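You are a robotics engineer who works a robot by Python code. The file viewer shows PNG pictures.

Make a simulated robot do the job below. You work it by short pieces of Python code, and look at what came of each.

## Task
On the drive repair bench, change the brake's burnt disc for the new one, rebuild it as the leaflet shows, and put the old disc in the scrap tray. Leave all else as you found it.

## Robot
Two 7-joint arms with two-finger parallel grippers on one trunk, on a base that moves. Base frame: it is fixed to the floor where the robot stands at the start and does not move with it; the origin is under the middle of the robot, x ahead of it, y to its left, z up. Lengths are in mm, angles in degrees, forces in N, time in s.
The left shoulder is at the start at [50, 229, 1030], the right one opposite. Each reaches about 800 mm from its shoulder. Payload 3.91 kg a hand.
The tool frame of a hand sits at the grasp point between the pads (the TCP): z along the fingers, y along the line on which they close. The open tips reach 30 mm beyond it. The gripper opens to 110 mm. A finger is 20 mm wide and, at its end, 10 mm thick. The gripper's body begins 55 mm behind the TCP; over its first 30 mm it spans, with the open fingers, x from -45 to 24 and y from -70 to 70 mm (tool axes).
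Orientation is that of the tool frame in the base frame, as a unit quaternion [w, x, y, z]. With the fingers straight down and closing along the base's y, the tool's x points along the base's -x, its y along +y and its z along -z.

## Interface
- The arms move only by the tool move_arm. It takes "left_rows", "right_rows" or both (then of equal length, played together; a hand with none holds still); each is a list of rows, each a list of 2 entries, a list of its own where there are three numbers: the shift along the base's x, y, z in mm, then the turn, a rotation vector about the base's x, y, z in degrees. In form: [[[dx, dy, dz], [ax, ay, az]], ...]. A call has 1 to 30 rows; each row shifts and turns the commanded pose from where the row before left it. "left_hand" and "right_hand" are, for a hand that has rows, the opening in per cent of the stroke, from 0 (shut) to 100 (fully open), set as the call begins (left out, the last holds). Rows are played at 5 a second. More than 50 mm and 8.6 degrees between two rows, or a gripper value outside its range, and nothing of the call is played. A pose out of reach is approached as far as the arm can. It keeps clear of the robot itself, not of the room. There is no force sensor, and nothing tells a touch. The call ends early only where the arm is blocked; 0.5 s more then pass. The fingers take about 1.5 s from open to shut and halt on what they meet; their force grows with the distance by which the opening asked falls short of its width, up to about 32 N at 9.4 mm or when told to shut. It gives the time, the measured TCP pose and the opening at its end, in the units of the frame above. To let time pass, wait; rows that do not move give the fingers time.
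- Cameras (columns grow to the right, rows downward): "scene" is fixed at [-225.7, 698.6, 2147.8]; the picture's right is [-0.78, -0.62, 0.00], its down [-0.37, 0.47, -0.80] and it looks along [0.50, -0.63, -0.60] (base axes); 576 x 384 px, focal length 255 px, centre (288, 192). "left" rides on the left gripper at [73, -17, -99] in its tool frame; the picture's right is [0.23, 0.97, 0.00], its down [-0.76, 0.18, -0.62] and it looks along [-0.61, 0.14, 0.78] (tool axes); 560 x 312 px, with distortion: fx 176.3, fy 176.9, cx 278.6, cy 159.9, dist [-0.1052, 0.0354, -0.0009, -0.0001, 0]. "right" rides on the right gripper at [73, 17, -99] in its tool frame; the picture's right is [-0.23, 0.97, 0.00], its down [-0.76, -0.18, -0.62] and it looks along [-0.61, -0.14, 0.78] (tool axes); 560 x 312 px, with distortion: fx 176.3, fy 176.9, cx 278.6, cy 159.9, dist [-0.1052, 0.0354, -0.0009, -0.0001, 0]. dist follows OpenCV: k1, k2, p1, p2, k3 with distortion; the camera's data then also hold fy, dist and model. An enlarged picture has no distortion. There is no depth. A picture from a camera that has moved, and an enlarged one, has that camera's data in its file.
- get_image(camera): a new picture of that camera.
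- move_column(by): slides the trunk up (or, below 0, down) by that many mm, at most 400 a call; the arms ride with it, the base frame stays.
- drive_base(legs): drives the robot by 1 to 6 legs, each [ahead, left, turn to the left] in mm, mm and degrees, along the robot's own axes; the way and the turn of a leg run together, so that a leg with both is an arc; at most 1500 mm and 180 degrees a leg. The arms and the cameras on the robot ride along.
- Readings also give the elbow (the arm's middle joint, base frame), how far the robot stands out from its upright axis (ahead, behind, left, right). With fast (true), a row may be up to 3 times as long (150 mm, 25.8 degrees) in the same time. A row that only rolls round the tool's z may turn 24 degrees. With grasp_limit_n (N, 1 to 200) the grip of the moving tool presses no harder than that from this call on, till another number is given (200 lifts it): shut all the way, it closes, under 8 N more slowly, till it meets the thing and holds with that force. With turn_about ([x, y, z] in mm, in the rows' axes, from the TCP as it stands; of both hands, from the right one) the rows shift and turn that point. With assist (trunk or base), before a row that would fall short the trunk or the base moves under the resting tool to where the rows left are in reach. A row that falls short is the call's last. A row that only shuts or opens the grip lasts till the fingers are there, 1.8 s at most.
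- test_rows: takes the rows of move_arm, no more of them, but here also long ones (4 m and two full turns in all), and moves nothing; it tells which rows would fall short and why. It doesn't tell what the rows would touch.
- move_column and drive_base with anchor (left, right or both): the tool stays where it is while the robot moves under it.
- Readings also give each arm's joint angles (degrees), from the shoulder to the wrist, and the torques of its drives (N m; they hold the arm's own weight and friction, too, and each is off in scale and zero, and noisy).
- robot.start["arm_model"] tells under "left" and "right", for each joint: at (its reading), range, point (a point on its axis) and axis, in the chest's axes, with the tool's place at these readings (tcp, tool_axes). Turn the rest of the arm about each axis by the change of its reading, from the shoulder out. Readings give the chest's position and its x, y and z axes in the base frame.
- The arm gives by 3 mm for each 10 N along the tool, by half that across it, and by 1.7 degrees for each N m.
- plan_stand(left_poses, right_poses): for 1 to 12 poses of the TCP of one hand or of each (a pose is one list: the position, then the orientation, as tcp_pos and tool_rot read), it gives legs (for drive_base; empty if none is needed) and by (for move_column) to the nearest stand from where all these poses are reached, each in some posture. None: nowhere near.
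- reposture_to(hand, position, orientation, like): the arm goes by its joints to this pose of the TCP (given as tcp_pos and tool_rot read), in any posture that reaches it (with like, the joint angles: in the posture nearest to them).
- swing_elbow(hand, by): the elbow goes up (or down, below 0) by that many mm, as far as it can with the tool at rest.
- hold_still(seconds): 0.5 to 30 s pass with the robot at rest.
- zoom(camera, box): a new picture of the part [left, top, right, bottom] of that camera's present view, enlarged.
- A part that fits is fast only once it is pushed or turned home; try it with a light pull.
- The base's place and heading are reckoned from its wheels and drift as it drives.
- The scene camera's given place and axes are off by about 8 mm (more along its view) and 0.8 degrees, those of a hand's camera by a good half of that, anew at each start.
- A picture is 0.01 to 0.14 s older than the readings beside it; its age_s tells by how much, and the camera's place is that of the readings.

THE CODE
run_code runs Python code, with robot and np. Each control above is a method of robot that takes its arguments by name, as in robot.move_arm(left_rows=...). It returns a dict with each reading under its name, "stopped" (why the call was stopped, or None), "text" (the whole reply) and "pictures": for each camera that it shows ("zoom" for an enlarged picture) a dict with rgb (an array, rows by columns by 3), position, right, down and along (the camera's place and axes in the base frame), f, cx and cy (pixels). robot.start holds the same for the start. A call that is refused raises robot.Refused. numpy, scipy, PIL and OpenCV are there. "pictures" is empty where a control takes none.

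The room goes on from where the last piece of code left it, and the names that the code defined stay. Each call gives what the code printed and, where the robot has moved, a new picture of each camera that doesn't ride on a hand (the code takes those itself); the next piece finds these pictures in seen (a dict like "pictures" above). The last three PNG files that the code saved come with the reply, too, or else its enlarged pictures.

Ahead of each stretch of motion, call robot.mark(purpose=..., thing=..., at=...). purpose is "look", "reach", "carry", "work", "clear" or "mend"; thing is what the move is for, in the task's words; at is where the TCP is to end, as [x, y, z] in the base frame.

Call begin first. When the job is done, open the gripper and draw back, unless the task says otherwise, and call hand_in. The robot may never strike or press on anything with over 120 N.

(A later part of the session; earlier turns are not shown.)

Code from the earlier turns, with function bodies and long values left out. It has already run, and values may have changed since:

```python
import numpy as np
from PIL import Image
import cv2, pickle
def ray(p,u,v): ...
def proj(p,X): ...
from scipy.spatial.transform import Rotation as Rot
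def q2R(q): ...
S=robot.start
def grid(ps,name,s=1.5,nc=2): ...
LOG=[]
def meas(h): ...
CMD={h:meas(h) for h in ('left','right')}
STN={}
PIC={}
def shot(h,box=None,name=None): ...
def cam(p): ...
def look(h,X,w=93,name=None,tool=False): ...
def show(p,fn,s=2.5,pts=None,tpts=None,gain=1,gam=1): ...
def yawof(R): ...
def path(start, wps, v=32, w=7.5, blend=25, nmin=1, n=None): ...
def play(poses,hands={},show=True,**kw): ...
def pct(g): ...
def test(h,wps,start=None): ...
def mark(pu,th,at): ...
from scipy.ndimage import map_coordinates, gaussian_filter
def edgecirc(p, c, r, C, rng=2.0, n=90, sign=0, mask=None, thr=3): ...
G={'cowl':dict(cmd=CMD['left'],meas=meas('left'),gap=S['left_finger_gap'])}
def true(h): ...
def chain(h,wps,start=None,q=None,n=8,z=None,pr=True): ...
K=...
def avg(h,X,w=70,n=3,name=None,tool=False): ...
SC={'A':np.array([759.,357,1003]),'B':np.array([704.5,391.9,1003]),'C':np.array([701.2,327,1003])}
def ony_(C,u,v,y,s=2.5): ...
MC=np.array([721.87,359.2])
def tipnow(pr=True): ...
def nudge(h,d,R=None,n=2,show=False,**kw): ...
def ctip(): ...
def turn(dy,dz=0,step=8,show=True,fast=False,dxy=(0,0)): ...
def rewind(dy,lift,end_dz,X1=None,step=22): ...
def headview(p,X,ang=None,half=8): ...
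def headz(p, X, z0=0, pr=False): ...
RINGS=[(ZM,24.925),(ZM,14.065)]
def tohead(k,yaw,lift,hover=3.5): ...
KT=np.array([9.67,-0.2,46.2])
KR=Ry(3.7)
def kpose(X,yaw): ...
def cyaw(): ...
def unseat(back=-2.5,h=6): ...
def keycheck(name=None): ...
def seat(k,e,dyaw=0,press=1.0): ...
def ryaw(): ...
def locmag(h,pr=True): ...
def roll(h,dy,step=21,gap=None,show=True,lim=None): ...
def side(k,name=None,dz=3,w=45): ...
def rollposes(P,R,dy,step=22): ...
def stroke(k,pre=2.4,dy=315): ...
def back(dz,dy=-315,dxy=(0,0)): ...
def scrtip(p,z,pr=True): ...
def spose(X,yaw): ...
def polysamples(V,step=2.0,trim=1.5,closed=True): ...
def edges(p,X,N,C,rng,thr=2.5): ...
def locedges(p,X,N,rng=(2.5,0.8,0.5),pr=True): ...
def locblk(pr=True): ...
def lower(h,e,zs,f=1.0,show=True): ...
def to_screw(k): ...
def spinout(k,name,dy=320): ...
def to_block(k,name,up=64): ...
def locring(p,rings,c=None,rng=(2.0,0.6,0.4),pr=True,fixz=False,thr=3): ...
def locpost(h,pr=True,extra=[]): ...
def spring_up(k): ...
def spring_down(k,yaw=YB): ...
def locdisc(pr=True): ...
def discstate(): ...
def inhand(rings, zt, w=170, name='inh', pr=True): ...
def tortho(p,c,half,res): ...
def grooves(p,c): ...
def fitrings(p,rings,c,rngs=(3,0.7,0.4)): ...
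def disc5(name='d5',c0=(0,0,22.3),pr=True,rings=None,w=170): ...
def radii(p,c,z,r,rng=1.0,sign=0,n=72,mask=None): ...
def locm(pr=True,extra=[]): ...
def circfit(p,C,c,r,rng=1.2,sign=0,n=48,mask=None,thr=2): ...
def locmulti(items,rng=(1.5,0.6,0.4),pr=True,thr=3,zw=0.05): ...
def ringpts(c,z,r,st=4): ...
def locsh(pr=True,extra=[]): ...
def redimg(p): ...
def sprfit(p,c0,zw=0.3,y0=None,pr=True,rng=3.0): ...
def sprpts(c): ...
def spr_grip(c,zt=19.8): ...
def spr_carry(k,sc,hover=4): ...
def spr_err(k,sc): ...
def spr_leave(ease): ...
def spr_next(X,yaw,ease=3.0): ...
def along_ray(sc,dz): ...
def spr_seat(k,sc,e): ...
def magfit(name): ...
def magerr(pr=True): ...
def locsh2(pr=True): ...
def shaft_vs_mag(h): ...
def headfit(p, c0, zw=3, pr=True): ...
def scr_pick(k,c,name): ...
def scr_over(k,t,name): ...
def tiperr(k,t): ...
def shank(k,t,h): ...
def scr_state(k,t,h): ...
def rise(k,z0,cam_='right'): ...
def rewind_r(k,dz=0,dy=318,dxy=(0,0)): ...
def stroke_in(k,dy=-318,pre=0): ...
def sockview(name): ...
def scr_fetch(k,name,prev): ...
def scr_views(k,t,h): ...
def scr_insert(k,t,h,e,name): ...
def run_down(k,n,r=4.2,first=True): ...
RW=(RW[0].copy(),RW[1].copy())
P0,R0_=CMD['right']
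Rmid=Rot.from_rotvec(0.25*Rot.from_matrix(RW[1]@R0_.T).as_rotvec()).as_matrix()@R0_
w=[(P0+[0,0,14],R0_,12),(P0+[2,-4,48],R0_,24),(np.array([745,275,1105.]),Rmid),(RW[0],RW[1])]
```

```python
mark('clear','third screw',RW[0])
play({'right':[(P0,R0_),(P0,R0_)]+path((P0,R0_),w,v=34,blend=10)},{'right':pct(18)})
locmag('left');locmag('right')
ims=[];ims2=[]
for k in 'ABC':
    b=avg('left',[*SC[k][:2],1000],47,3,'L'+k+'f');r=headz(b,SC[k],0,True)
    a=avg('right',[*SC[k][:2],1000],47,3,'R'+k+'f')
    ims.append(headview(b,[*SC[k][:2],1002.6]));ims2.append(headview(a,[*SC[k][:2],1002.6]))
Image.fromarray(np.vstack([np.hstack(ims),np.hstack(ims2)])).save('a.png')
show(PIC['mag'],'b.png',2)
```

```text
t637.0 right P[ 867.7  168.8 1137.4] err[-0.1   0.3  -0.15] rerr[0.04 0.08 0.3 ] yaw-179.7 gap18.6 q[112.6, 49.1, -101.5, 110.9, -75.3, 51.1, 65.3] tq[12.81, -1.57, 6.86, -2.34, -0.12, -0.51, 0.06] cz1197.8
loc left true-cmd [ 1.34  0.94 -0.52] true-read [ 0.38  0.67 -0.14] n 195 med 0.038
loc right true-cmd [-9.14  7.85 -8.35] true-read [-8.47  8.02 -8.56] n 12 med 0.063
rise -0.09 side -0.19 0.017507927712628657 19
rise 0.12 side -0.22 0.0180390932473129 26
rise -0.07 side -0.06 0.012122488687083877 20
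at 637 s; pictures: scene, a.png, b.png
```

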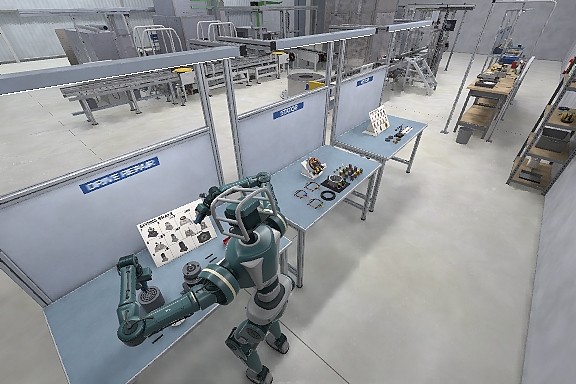

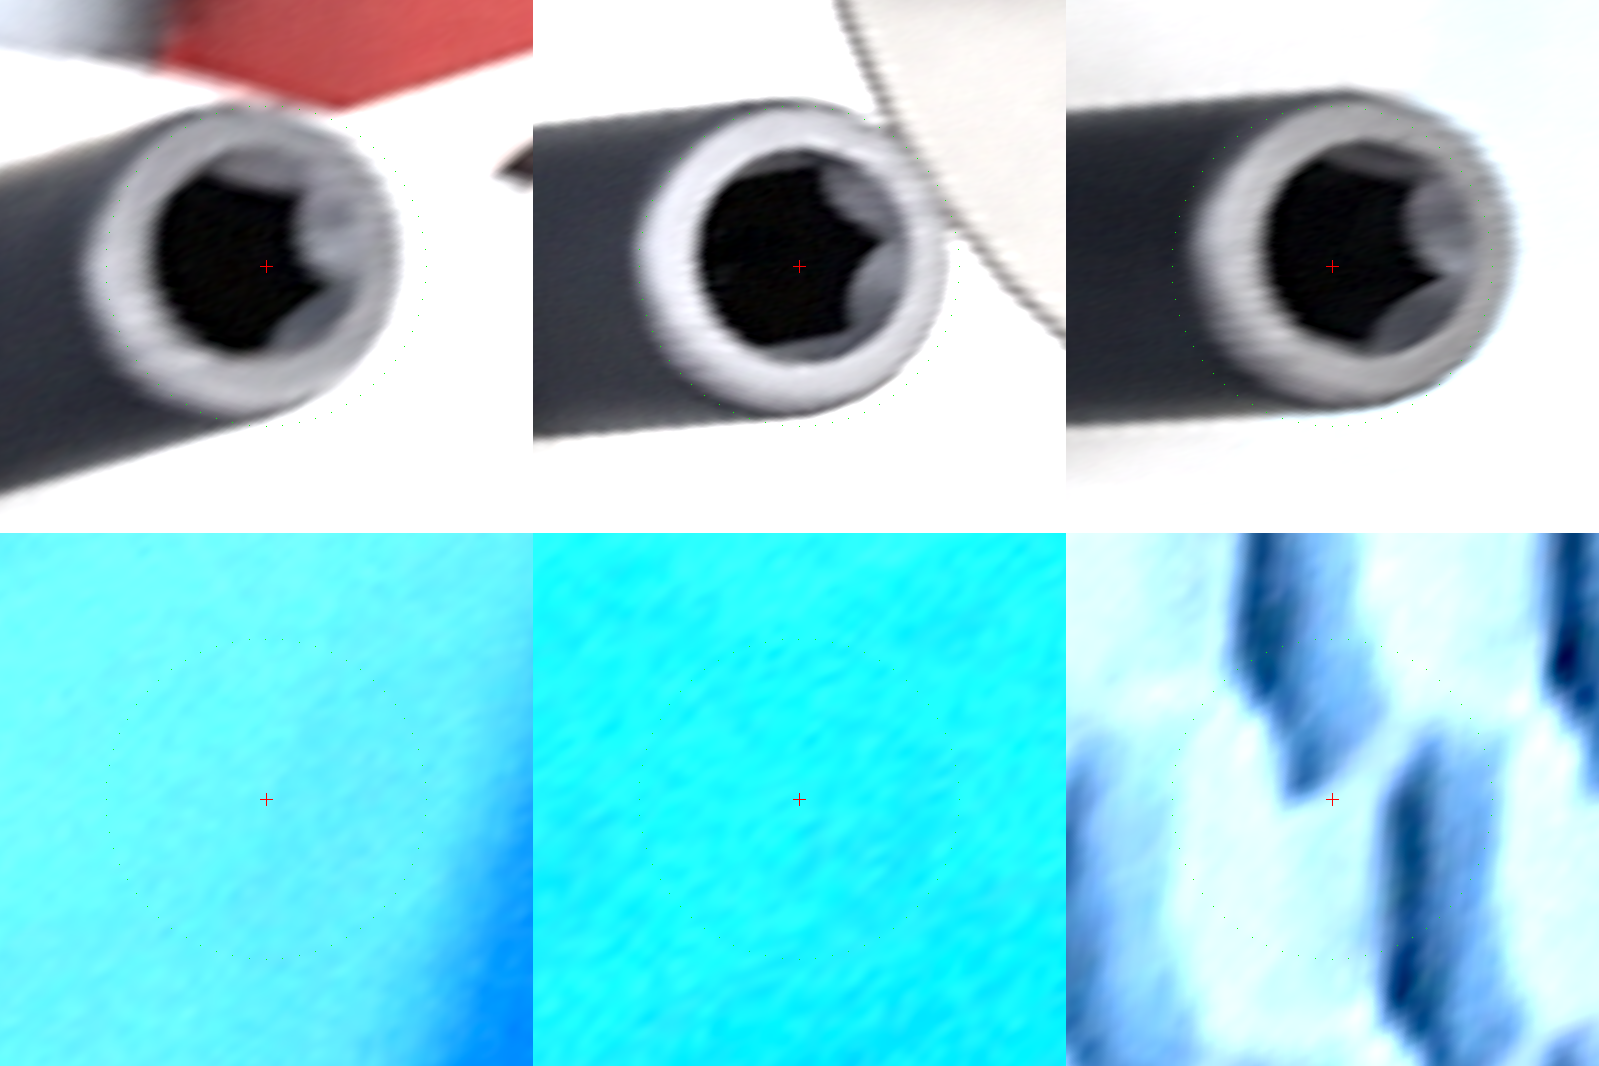

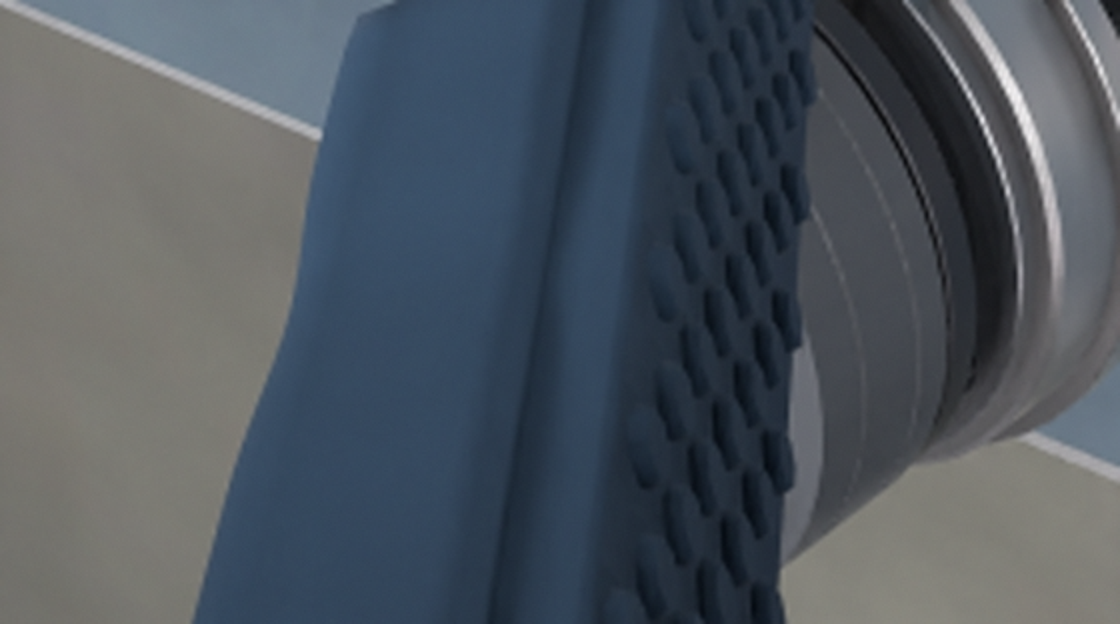

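```python
k_=[k for k in STN if k[0]=='right'][-1];STN[k_]['Pb']=STN[k_]['P'].copy()
HX={'A':18.,'B':39.5,'C':17.}
RISE={'A':0.3,'B':0.45,'C':0.3}
SC['B'][2]=SC['A'][2]=SC['C'][2]=1002.3
X1=SC['B']+[0,0,RISE['B']+4.5]+[-0.8,-0.5,0.5];y=39.5
mark('work','screws (tighten with the hex key)',kpose(X1,y)[0])
w=[kpose([722,460,1032],15),kpose(X1+[0,3,14],y),kpose(X1,y)+(8,)]
q,em,mm=chain('left',w)
ps=path(CMD['left'],w,v=30,blend=8)
play({'left':ps,'right':[CMD['right']]},{'right':100})
tp=tipnow();e=tp-SC['B']-[0,0,RISE['B']];print('e',e,'key yaw',yawof(true('left')[1]@KR))
locmag('right')
def keyviews(k,ang):
    b=avg('left',SC[k]+[0,0,2],47,3,'Lk');a=avg('right',SC[k]+[0,0,4],47,3,'Rk')
    P,R=true('left');Rk=R@KR;tp=P+R@KT
    hexp=[tp+Rk@np.array([2.89*np.cos(t),2.89*np.sin(t),-z]) for t in np.radians(np.arange(0,360,60)) for z in (0.3,4,8,12)]
    sock=[[SC[k][0]+3.2*np.cos(t),SC[k][1]+3.2*np.sin(t),SC[k][2]+RISE[k]] for t in np.radians(ang+np.arange(0,360,60))]
    ims=[np.array(show(x,None,1.6,pts=hexp+sock,gam=0.6)) for x in (b,a)]
    Image.fromarray(np.hstack(ims)).save('a.png')
    Image.fromarray(np.hstack([headview(x,SC[k]+[0,0,RISE[k]],ang) for x in (b,a)])).save('b.png')
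keyviews('B',HX['B'])
```

```text
[105.  56. -94. 120.  98. -92.  69.] err 0.0 margin 19 elbow [ 523.75  688.53 1246.6 ]
[108.  47. -97. 125. 100. -89. 107.] err 0.0 margin 19 elbow [ 564.94  660.1  1263.95]
[106.  46. -98. 125.  98. -88. 108.] err 0.0 margin 19 elbow [ 568.84  658.7  1258.41]
t639.9 left P[ 711.   397.  1053.7] err[ 1.96  0.96 -0.78] rerr[-0.01  0.04  0.27] yaw39.8 gap4.5 q[91.6, 46.1, -82.2, 124.8, 92.6, -97.9, 108.3] tq[10.64, -2.38, 4.01, -0.57, -0.18, 0.07, -0.05] cz1197.5
t639.9 right P[ 866.5  169.6 1137.7] err[-1.3   1.1   0.15] rerr[0.04 0.08 0.3 ] yaw-179.7 gap109.9 q[114.0, 48.9, -103.0, 110.9, -74.4, 50.4, 65.0] tq[11.93, -1.89, 6.74, -1.9, -0.1, -0.59, 0.08] cz1197.5
loc left true-cmd [ 1.13  1.44 -0.31] true-read [0.12 0.4  0.67] n 223 med 0.021
e [0.27 0.89 4.71] key yaw 39.74576766727783
loc right true-cmd [-0.91 -0.13  0.17] true-read [ 0.22 -1.15 -0.73] n 184 med 0.041
at 640 s; pictures: scene, a.png, b.png
```

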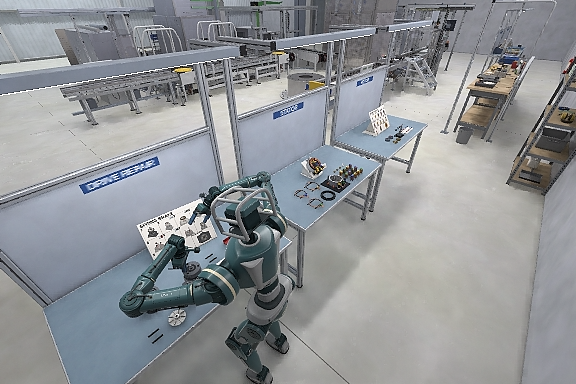

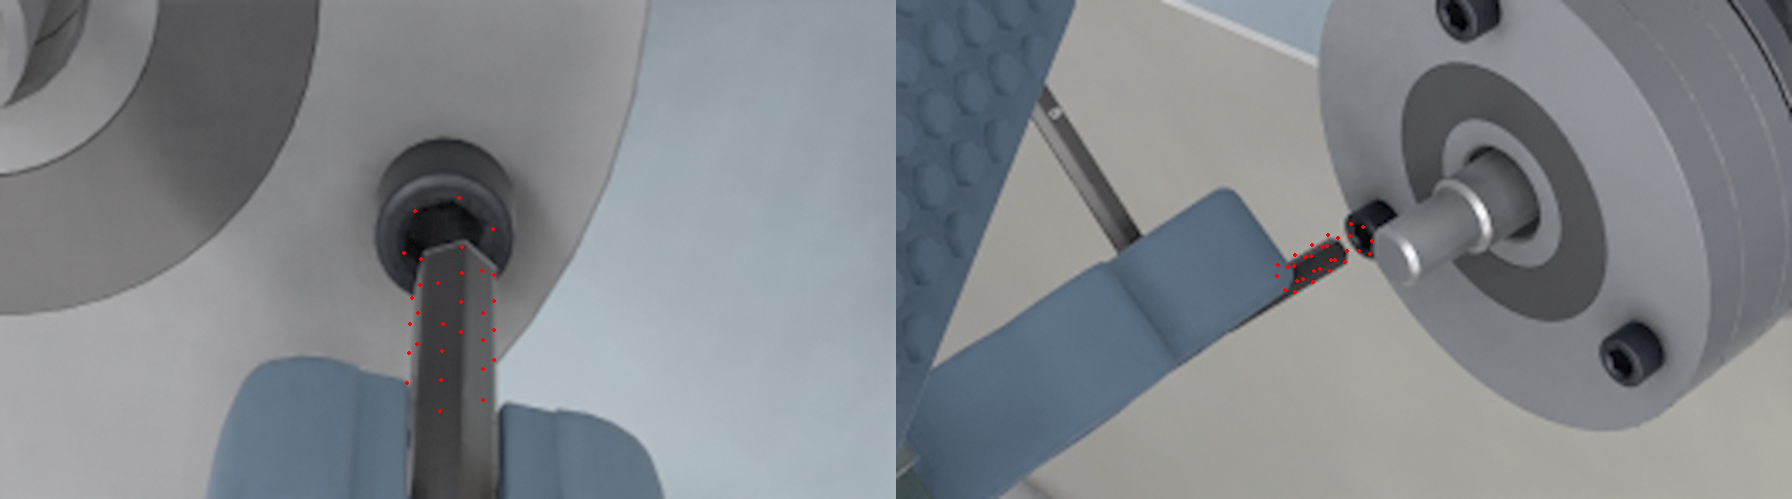

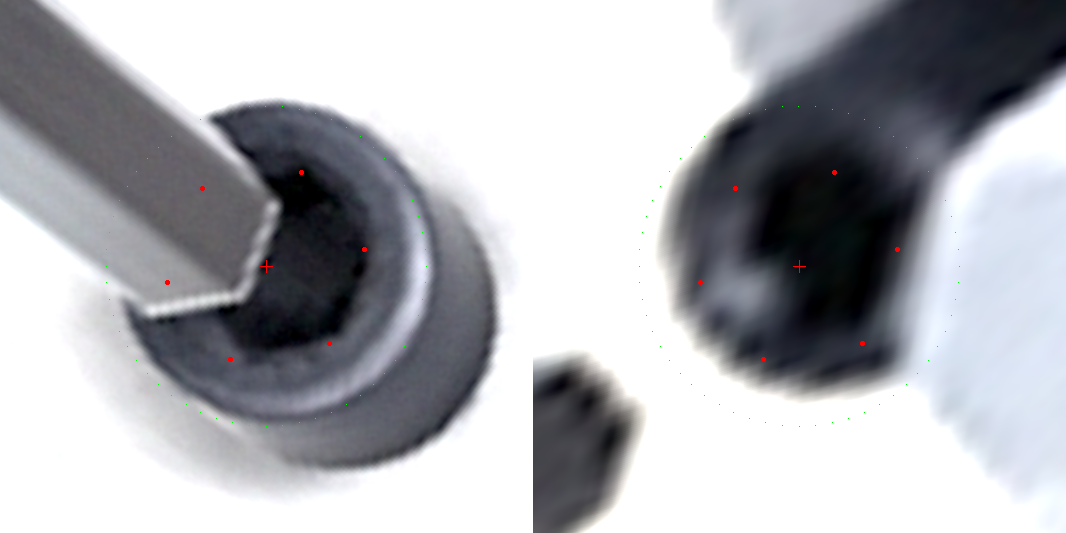

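```python
SC['B'][:2]+=[0.2,-0.25];SC['A'][:2]+=[0.18,0];SC['C'][:2]+=[0.06,-0.1]
e=tipnow(False)-SC['B']-[0,0,RISE['B']];print(e)
e2=seat('B',e,dyaw=-0.2,press=1.2)
keyviews('B',HX['B'])
```

```text
[0.07 1.14 4.69]
seated B [ 0.41  0.29 -3.17] tq [10.39, -3.03, 3.65, -0.36, 0.18, 0.18, -0.07]
at 641 s; pictures: scene, a.png, b.png
```

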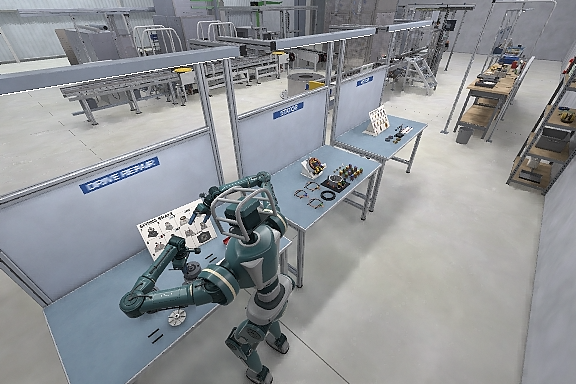

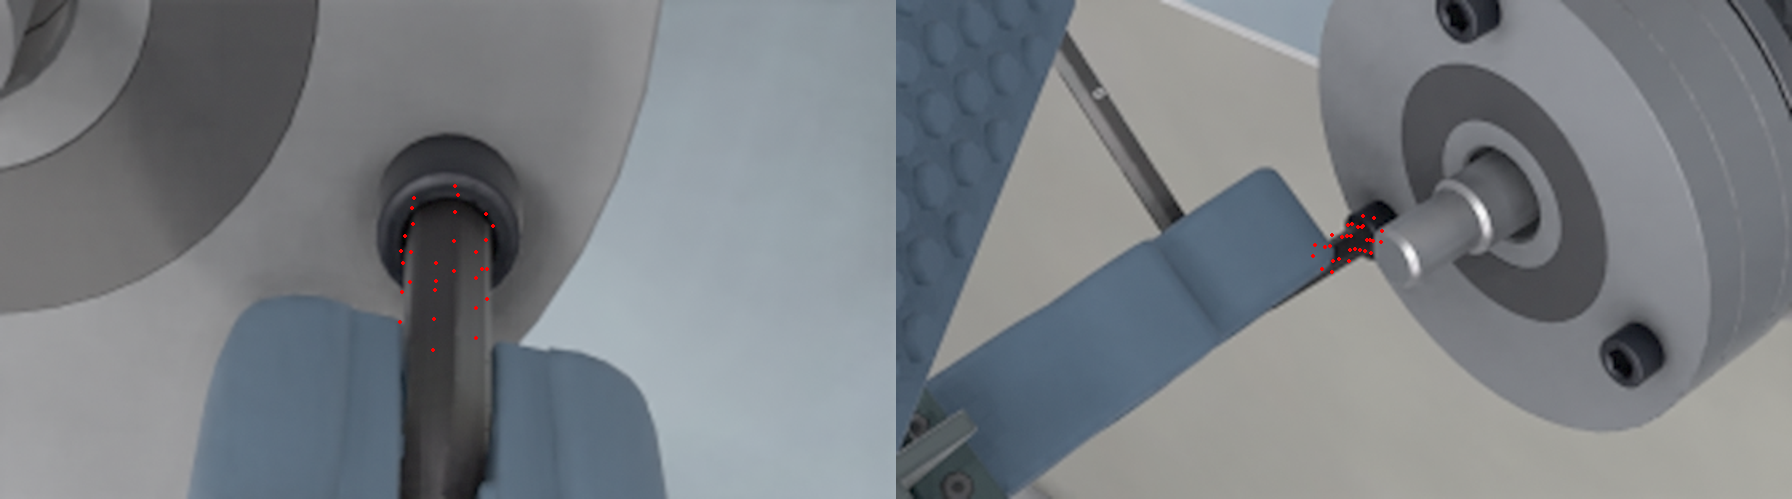

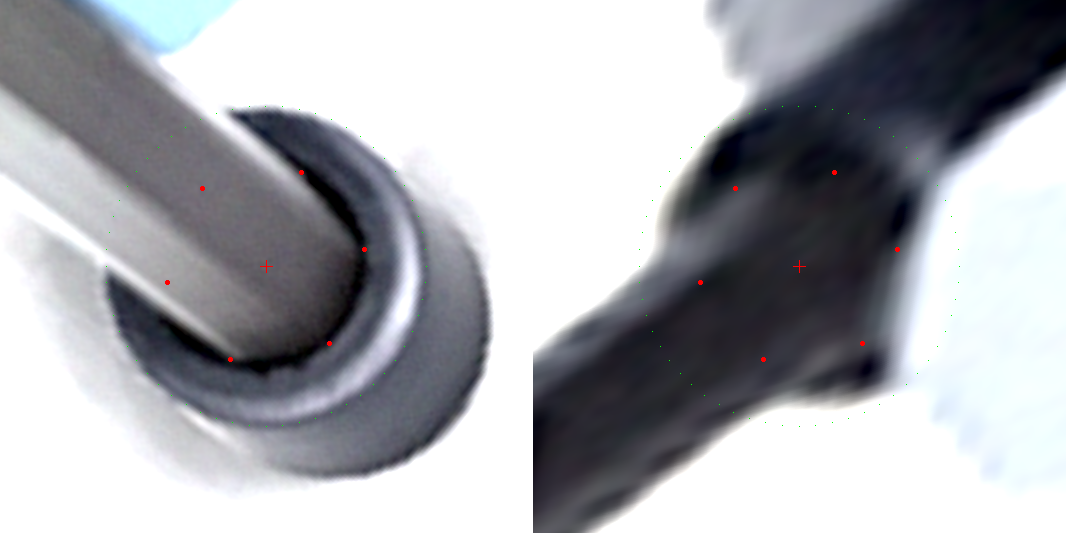

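```python
def tighten(k,maxdeg,step=8,lim=0.3,base=-0.07):
    tot=0
    while tot<maxdeg:
        turn(-step,dz=-step/360,show=False);tot+=step
        P,R=meas('left');lag=np.degrees(Rot.from_matrix(R@CMD['left'][1].T).as_rotvec())[2];tq=S['left_joint torques']
        print(tot,'yaw',round(cyaw(),1),'tq7',round(tq[6]-base,2),tq[4:6],'lag',round(lag,2),'gap',S['left_finger_gap'])
        if S['stopped'] or base-tq[6]>lim or S['left_finger_gap']>5.0: break
    return tot
tighten('B',72)
print(tipnow(False)-SC['B'])
b=avg('left',SC['B']+[0,0,2],47,3,'Lk');headz(b,SC['B'],0,True);show(b,'a.png',1.6,gam=0.6)
```

```text
8 yaw 31.3 tq7 -0.25 [-0.14, 0.12] lag 0.53 gap 4.5
16 yaw 23.3 tq7 -0.28 [0.23, 0.4] lag 0.73 gap 4.1
24 yaw 15.3 tq7 -0.43 [0.23, 0.21] lag 0.68 gap 4.2
[ 0.77  0.28 -3.09]
rise 1.18 side -0.1 0.01826705584290611 53
at 643 s; pictures: scene, a.png
```

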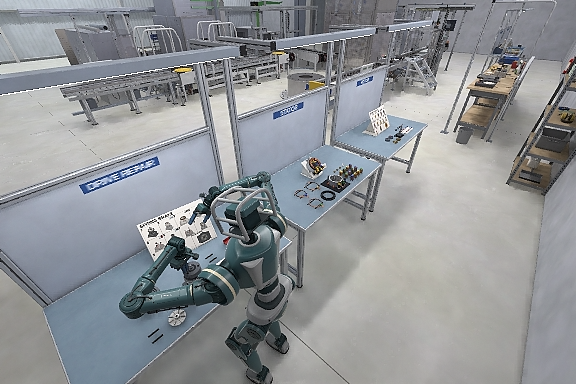

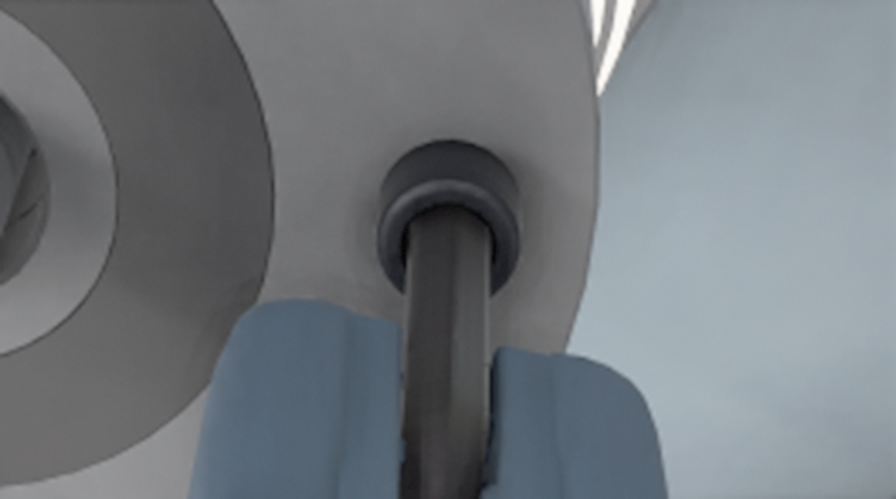

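```python
def keyline(): 
    Rk=KR;b=KT+Rk@np.array([0,0,-28.5]);return [b+Rk@np.array([x,0,0]) for x in range(0,95,6)]
p=shot('left');a=look('right',SC['B']+[0,0,20],100,'Rk2')
print(K if 'K' in globals() else None)
show(p,'a.png',2.5,tpts=[KT+KR@np.array([0,0,-z]) for z in range(0,34,4)],gam=0.7)
show(a,'b.png',2,gam=0.7)
show(PIC['LW1'],'c.png',2.5,gam=0.7);print(PIC['LW1']['f'])
```

```text
[[ 0.96  0.16  0.23]
 [ 0.   -0.81  0.59]
 [ 0.28 -0.57 -0.78]]
1300.9
at 643 s; pictures: a.png, b.png, c.png
```

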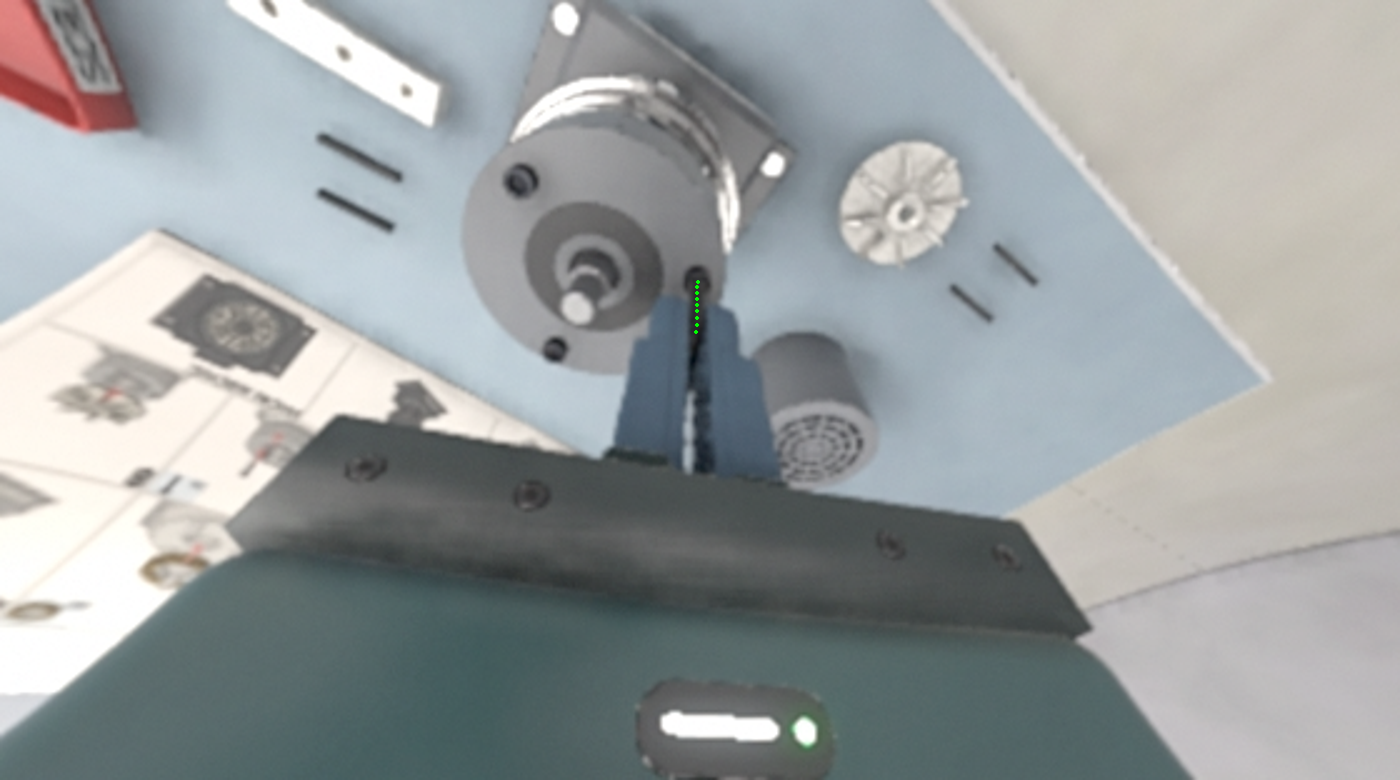

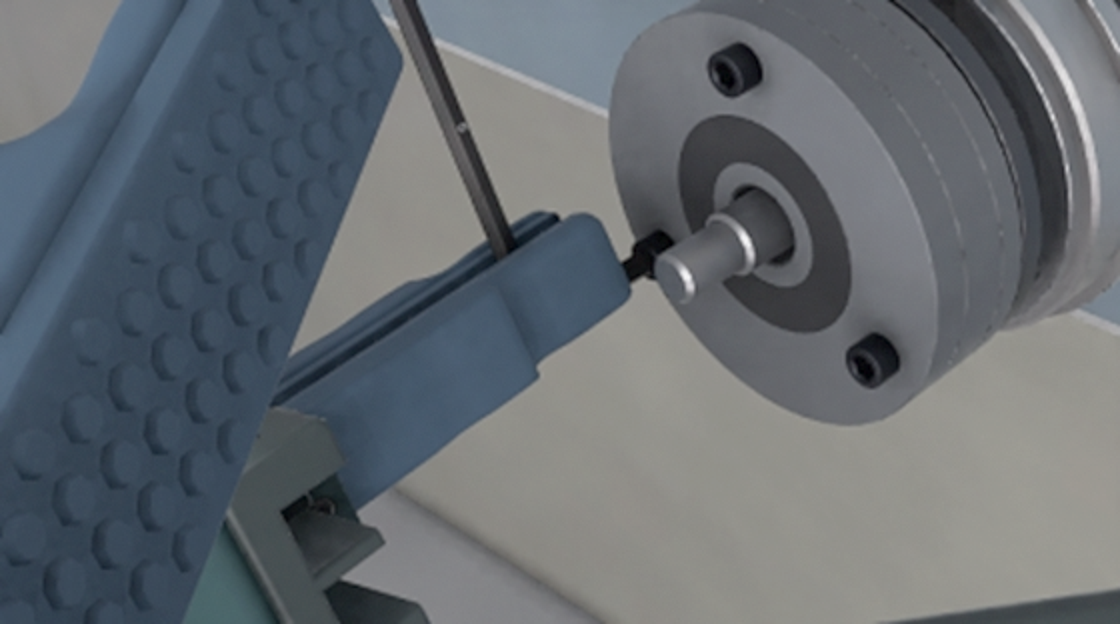

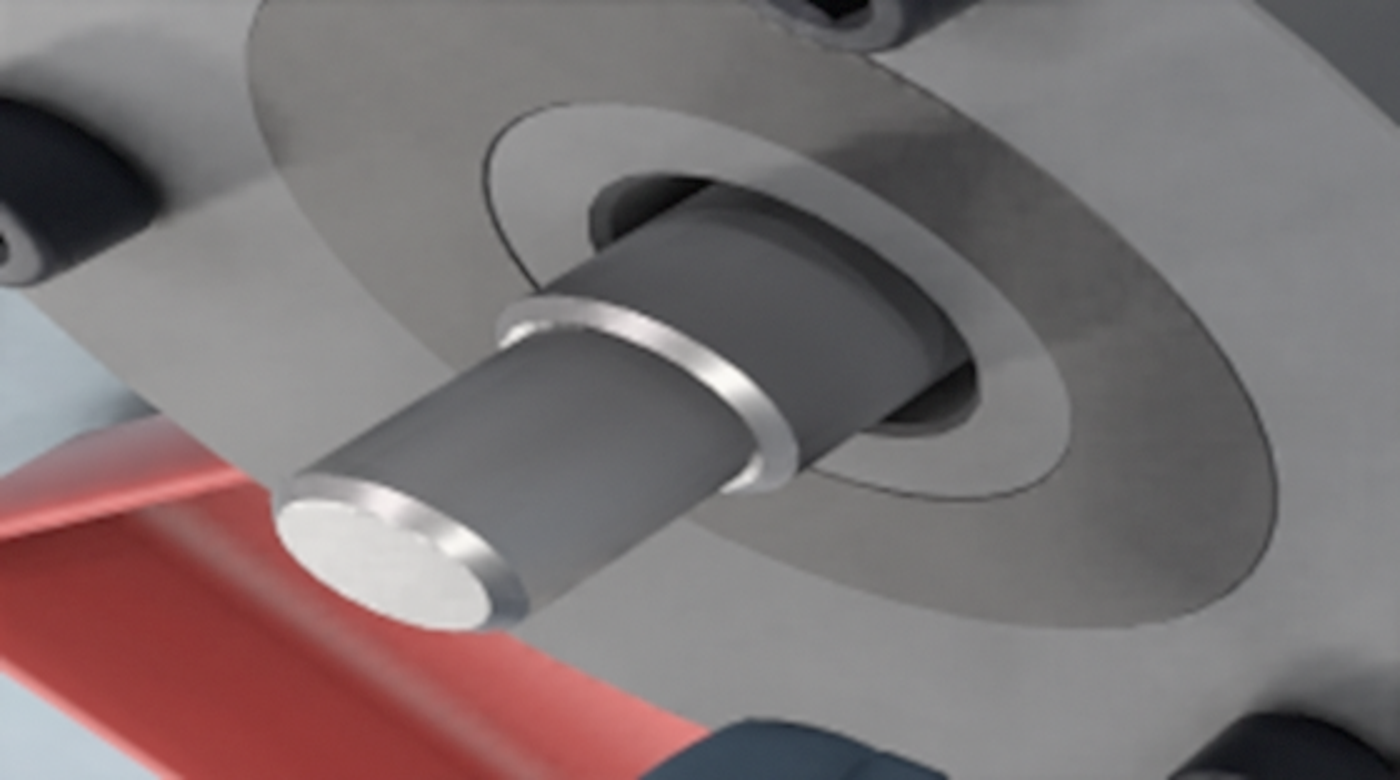

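```python
def armbearing(p,tipw,Rk,xs=(22,55),L=28.0):
    C=cam(p);g=p['rgb'].astype(np.float32).mean(2);b=tipw+Rk@np.array([0,0,-L]);D=[]
    for x in np.arange(xs[0],xs[1],2.):
        X=b+Rk@np.array([-x,0,0]);u0=proj(C,np.array([X]))[0];u1=proj(C,np.array([X+Rk@[-1,0,0]]))[0];t=(u1-u0);sc=np.linalg.norm(t);t/=sc;n=np.array([-t[1],t[0]])
        s=np.arange(-9,9,0.1)*C['f']/np.linalg.norm(X-C['position']);uv=u0+s[:,None]*n-0.5
        if uv.min()<0 or uv[:,0].max()>559 or uv[:,1].max()>311: continue
        I=map_coordinates(g,[uv[:,1],uv[:,0]],order=1);bg=np.median(np.r_[I[:15],I[-15:]]);m=np.abs(I-bg)>0.2*bg
        if m[:5].any() or m[-5:].any() or not m.any(): continue
        i=np.where(m)[0];c=u0+n*(s[i[0]]+s[i[-1]])/2;D.append(ray(C,c[0],c[1])[1])
    D=np.array(D);D/=np.linalg.norm(D,axis=1)[:,None];nrm=np.linalg.svd(D)[2][-1];d=np.cross(nrm,[0,0,1.]);a=np.degrees(np.arctan2(d[1],d[0]));y=yawof(Rk)
    return (a-y+90)%180-90,len(D)
P,R=true('left');print('now',armbearing(PIC['Rk2'],P+R@KT,R@KR))
ks=[k for k in STN if k[0]=='left'][-2];s=STN[ks];print(yawof(s['Rb']@KR))
print('before',armbearing(PIC['Rk'],s['Pb']+s['Rb']@KT,s['Rb']@KR))
```

```text
now (np.float64(-7.929323881110022), 17)
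39.64666282581752
before (np.float64(-0.3591489641532064), 16)
at 643 s; pictures: none, as the robot has not moved
```

```python
def keymodel(P,R,L=28.0):
    Rk=R@KR;tp=P+R@KT;return [tp+Rk@np.array([0,0,-z]) for z in np.arange(0,L,3)]+[tp+Rk@np.array([-x,0,-L]) for x in np.arange(0,95,4)]
P,R=true('left')
a=avg('right',SC['B']+[35,10,22],75,2,'Rk3')
ims=[np.array(show(a,None,1.6,pts=keymodel(P,R),gam=0.7)),np.array(show(PIC['Rk'],None,1.6,pts=keymodel(s['Pb'],s['Rb']),gam=0.7))]
Image.fromarray(np.hstack(ims)).save('a.png')
b=avg('left',[5,0,22],70,3,'Lk3',tool=True)
tp=[KT+KR@np.array([2.89*np.cos(t),2.89*np.sin(t),-z]) for t in np.radians([0,60,-60]) for z in (4,8,12,16,20)]
ims=[np.array(show(x,None,1.6,tpts=tp,gam=0.55)) for x in (b,PIC['keytip2'])]
Image.fromarray(np.hstack(ims)).save('b.png')
```

```text
at 643 s; pictures: a.png, b.png
```

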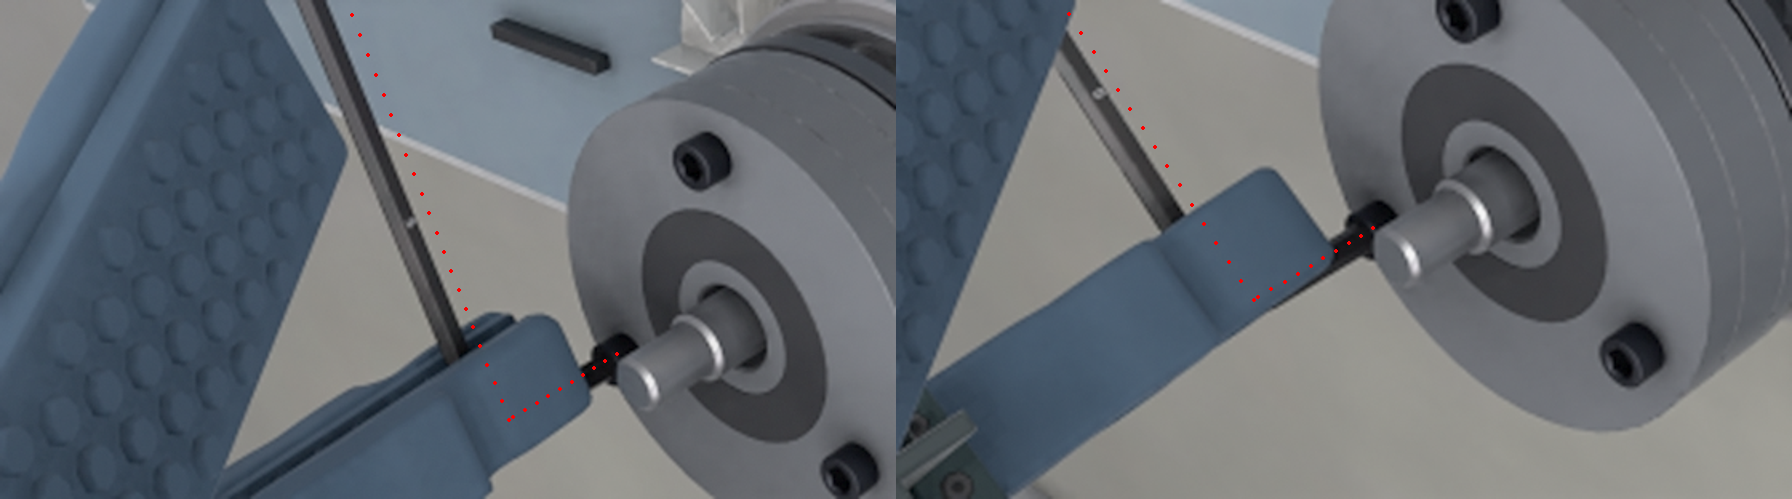

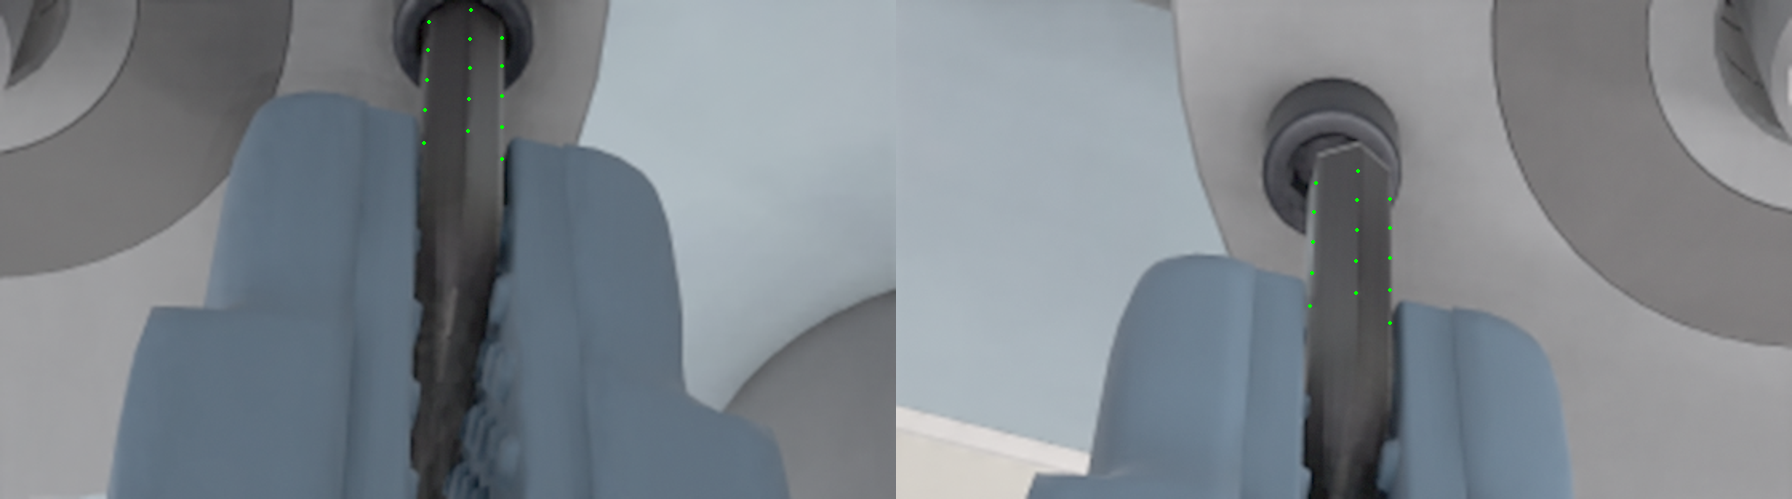

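```python
def topfit(p,k):
    # head top: outer rim on the far side against the magnet, and lower edge on the near side
    C=cam(p);X=SC[k];v=C['position']-X;a0=np.degrees(np.arctan2(v[1],v[0]));u=v[:2]/np.linalg.norm(v[:2]);tn=np.linalg.norm(v[:2])/(C['position'][2]-X[2]);out=[]
    for z,aa,r in ((1001.9,a0+180,4.83),(996.7,a0,4.83)):
        for rg in (1.2,0.6,0.4):
            E=edgecirc(p,[X[0],X[1],z],r,C,rg,n=120,sign=1,mask=lambda a:abs((a-aa+180)%360-180)<60,thr=1.0)
            if len(E)<5: z=np.nan;break
            d=np.linalg.norm(E[:,:2]-X[:2],axis=1)-r;cs=((E[:,:2]-X[:2])@u)/np.linalg.norm(E[:,:2]-X[:2],axis=1)
            z-=np.median(d/cs)/tn
        out.append(round(z,2))
    return out
for nm in ('RA1','RA2','RB1','L5A','L5B','L5C','L5h','LW1','LAf','LBf','LCf'):
    p=PIC[nm];C=cam(p);print(nm,p['t'],p['h'],np.round(C['position']),round(p['f']),'Pb' in STN[p['key']],{k:topfit(p,k) for k in 'ABC' if 20<proj(C,SC[k][None])[0][0]<540 and 20<proj(C,SC[k][None])[0][1]<292})
a=avg('right',[*MC,1000],47,4,'Rnow');locring(a,RINGS);print('now',{k:topfit(a,k) for k in 'AC'})
p=PIC['RA1'];locring(p,RINGS);print('RA1',{k:topfit(p,k) for k in 'ABC'})
grid([p,a],'a.png',1.6,2)
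```

```text
RA1 56.6 right [ 923.   98. 1223.] 1040 False {'A': [np.float64(1001.36), np.float64(996.87)], 'B': [np.float64(1002.15), np.float64(996.6)], 'C': [np.float64(1002.24), np.float64(996.81)]}
RA2 63.7 right [ 923.   97. 1223.] 1418 False {'A': [np.float64(1002.09), np.float64(997.6)], 'B': [np.float64(1002.12), np.float64(996.83)]}
RB1 77.3 right [ 922.   97. 1223.] 1195 True {'B': [np.float64(1002.6), np.float64(997.08)], 'C': [np.float64(1002.46), np.float64(996.8)]}
L5A 46.9 left [ 665.  372. 1176.] 1373 True {'A': [np.float64(1001.8), np.float64(996.09)]}
L5B 46.9 left [ 665.  372. 1176.] 1316 True {'B': [np.float64(1001.7), np.float64(996.3)]}
L5C 46.9 left [ 665.  372. 1176.] 1236 True {'C': [np.float64(1001.9), np.float64(995.86)]}
L5h 46.9 left [ 665.  372. 1176.] 554 True {'C': [np.float64(1002.23), np.float64(996.21)]}
LW1 104.3 left [ 683.  610. 1160.] 1301 True {}
LAf 637.0 left [ 683.  610. 1159.] 1418 True {'A': [np.float64(1002.13), np.float64(996.49)]}
LBf 637.0 left [ 683.  610. 1159.] 1418 True {'B': [np.float64(1001.33), np.float64(996.52)]}
LCf 637.0 left [ 683.  610. 1159.] 1418 True {'C': [np.float64(1002.3), np.float64(996.46)]}
loc right true-cmd [-0.58 -0.23  0.29] true-read [ 0.55 -1.25 -0.61] n 190 med 0.035
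now {'A': [np.float64(1002.18), np.float64(996.46)], 'C': [np.float64(1002.69), np.float64(996.86)]}
loc right true-cmd [-1.34 -0.46  0.02] true-read [-1.54 -0.15 -0.7 ] n 168 med 0.038
RA1 {'A': [np.float64(1002.35), np.float64(996.69)], 'B': [np.float64(1002.52), np.float64(996.94)], 'C': [np.float64(1002.34), np.float64(996.73)]}
at 643 s; pictures: a.png
```

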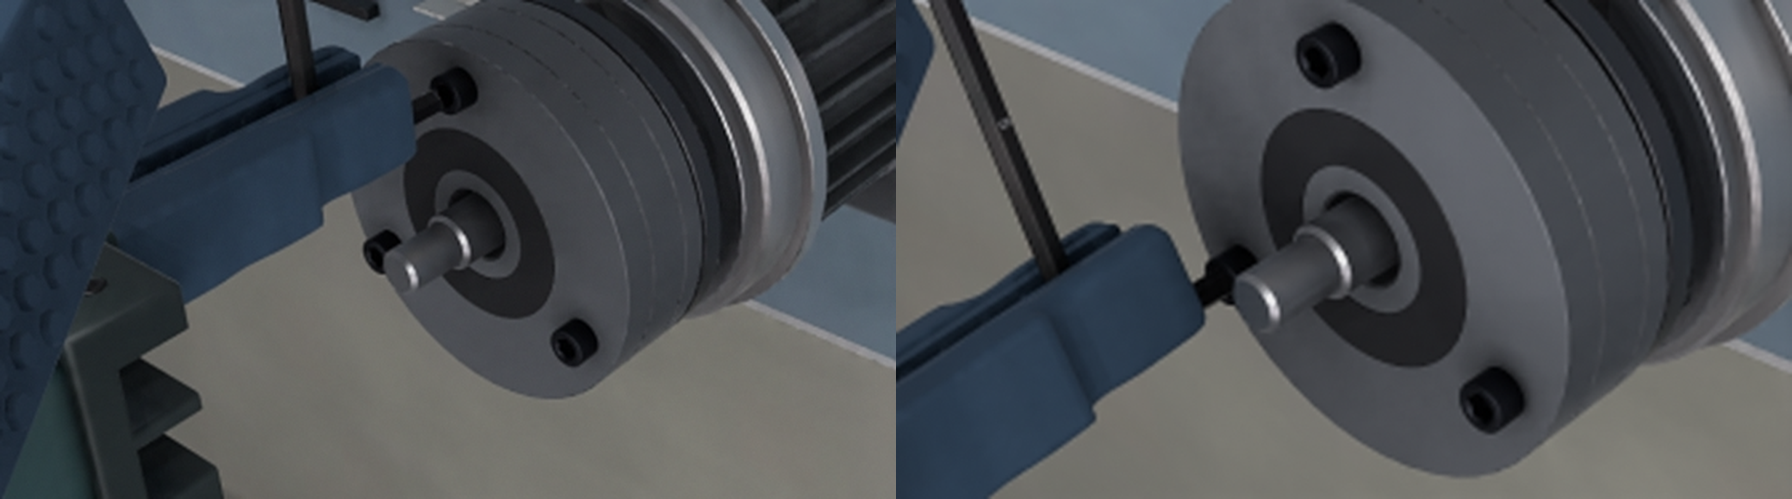

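```python
def armimg(name):
    P,R=true('left');a=avg('right',P+R@(KT+KR@np.array([-35,0,-25])),75,2,name);return a
def armoff(p,P,R,L=31.0):
    # sideways offset of the long arm from the model, as seen (mm), at two places
    C=cam(p);g=p['rgb'].astype(np.float32).mean(2);Rk=R@KR;b=P+R@KT+Rk@np.array([0,0,-L]);out=[]
    for x in np.arange(26,70,4.):
        X=b+Rk@np.array([-x,0,0]);u0=proj(C,X[None])[0];t=proj(C,(X+Rk@[-1,0,0])[None])[0]-u0;t/=np.linalg.norm(t);n=np.array([-t[1],t[0]]);m=proj(C,(X+Rk@[0,1,0])[None])[0]-u0
        k=C['f']/np.linalg.norm(X-C['position']);s=np.arange(-9,9,0.05)*k;uv=u0+s[:,None]*n-0.5
        if uv.min()<0 or uv[:,0].max()>559 or uv[:,1].max()>311: continue
        I=map_coordinates(g,[uv[:,1],uv[:,0]],order=1);w=np.clip(np.percentile(I,75)*0.75-I,0,None);w=np.minimum(w,8)
        if w.sum()>0: out.append((x,(w@s)/w.sum()/(m@n)))
    out=np.array(out);a=np.polyfit(out[:,0],out[:,1],1);return round(np.degrees(a[0]),1),len(out)
print('before',armoff(PIC['Rk'],s['Pb'],s['Rb']),'now',armoff(PIC['Rk3'],*true('left')))
tighten('B',5,step=5,lim=0.5)
tipnow();print(armoff(armimg('Rk4'),*true('left')))
```

```text
before (np.float64(6.6), 9) now (np.float64(4.3), 11)
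5 yaw 10.3 tq7 -0.44 [0.21, 0.41] lag 0.71 gap 4.2
loc left true-cmd [1.56 1.75 0.01] true-read [ 0.54  0.62 -0.02] n 216 med 0.018
(np.float64(2.3), 11)
at 643 s; pictures: scene, 1632_zoom.png, 1634_zoom.png, 1635_zoom.png
```

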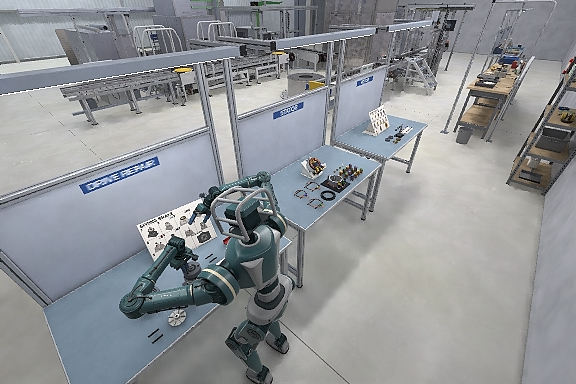

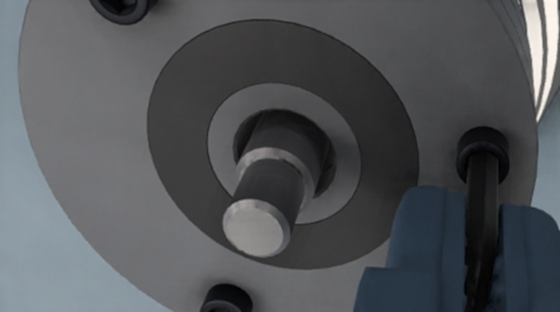

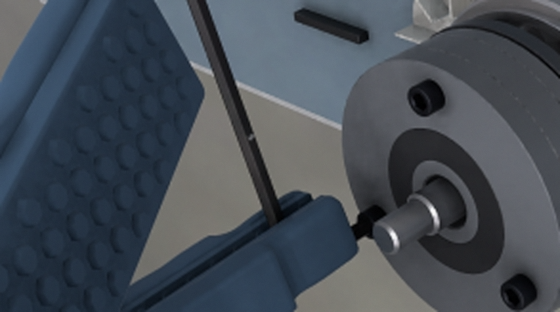

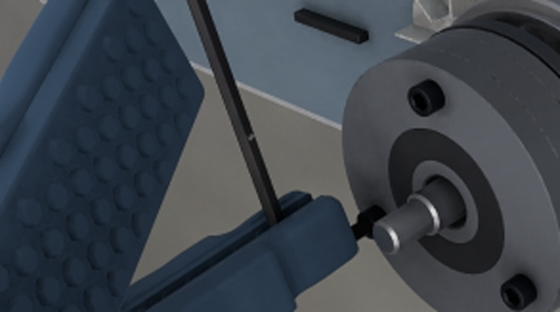

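```python
def armoff(p,P,R,L=31.0,xs=(26,70),dbg=None):
    C=cam(p);Rk=R@KR;b=P+R@KT+Rk@np.array([0,0,-L])
    x=np.arange(xs[0],xs[1],0.25);y=np.arange(-14,14,0.1)
    X=b+x[:,None,None]*(Rk@[-1,0,0])+y[None,:,None]*(Rk@[0,1,0]);uv=proj(C,X.reshape(-1,3)).reshape(len(x),len(y),2)-0.5
    I=cv2.remap(p['rgb'].astype(np.float32),uv[...,0].astype(np.float32),uv[...,1].astype(np.float32),cv2.INTER_LINEAR,borderValue=(255,0,255))
    return np.clip(255*(I/255)**0.7,0,255).astype(np.uint8)
ks=[k for k in STN if k[0]=='left'][-3:]
ims=[armoff(PIC[nm],STN[k]['Pb'],STN[k]['Rb'],xs=(15,95)) for nm,k in zip(('Rk','Rk3','Rk4'),ks)]
for im in ims: im[::6,140]=(255,0,0)
Image.fromarray(np.hstack(ims)).resize((1680,640)).save('a.png')
print([round(yawof(STN[k]['Rb']@KR),1) for k in ks])
```

```text
[np.float64(39.6), np.float64(16.0), np.float64(10.9)]
at 643 s; pictures: a.png
```

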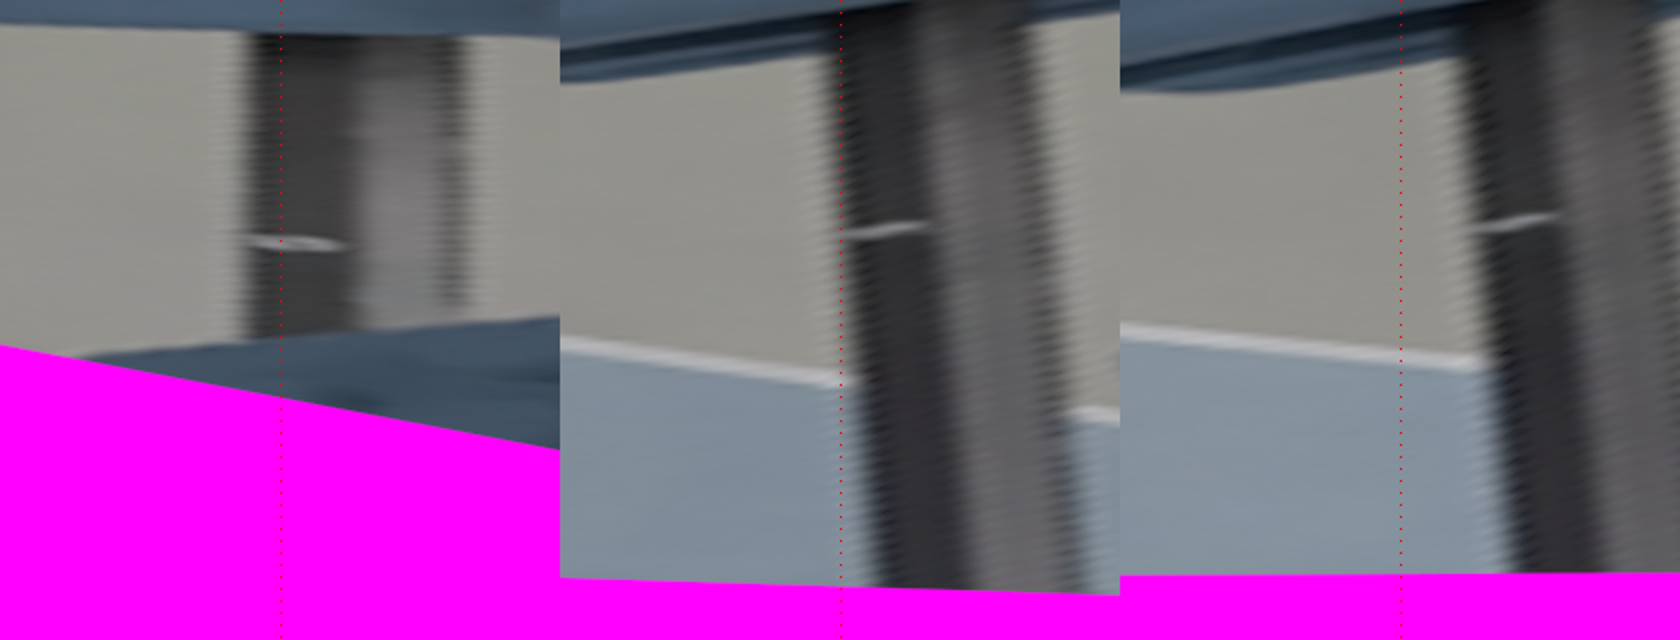

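```python
turn(4,show=False);print(S['left_joint torques'],S['left_finger_gap'],cyaw())
tipnow();a=armimg('Rk5');locmag('right');im=armoff(a,*true('left'),xs=(15,95));im[::6,140]=(255,0,0);Image.fromarray(im).resize((560,640)).save('a.png')
b=avg('left',SC['B']+[0,0,2],47,4,'Lk');Image.fromarray(headview(b,SC['B'],cyaw())).save('b.png')
```

```text
[10.89, -2.74, 4.06, -0.11, 0.11, 0.26, -0.02] 4.1 14.299999999999994
loc left true-cmd [ 1.36  1.2  -0.04] true-read [-0.05  0.99 -0.22] n 219 med 0.018
loc right true-cmd [-0.83 -0.26  0.25] true-read [ 0.29 -1.28 -0.65] n 183 med 0.043
at 644 s; pictures: scene, a.png, b.png
```

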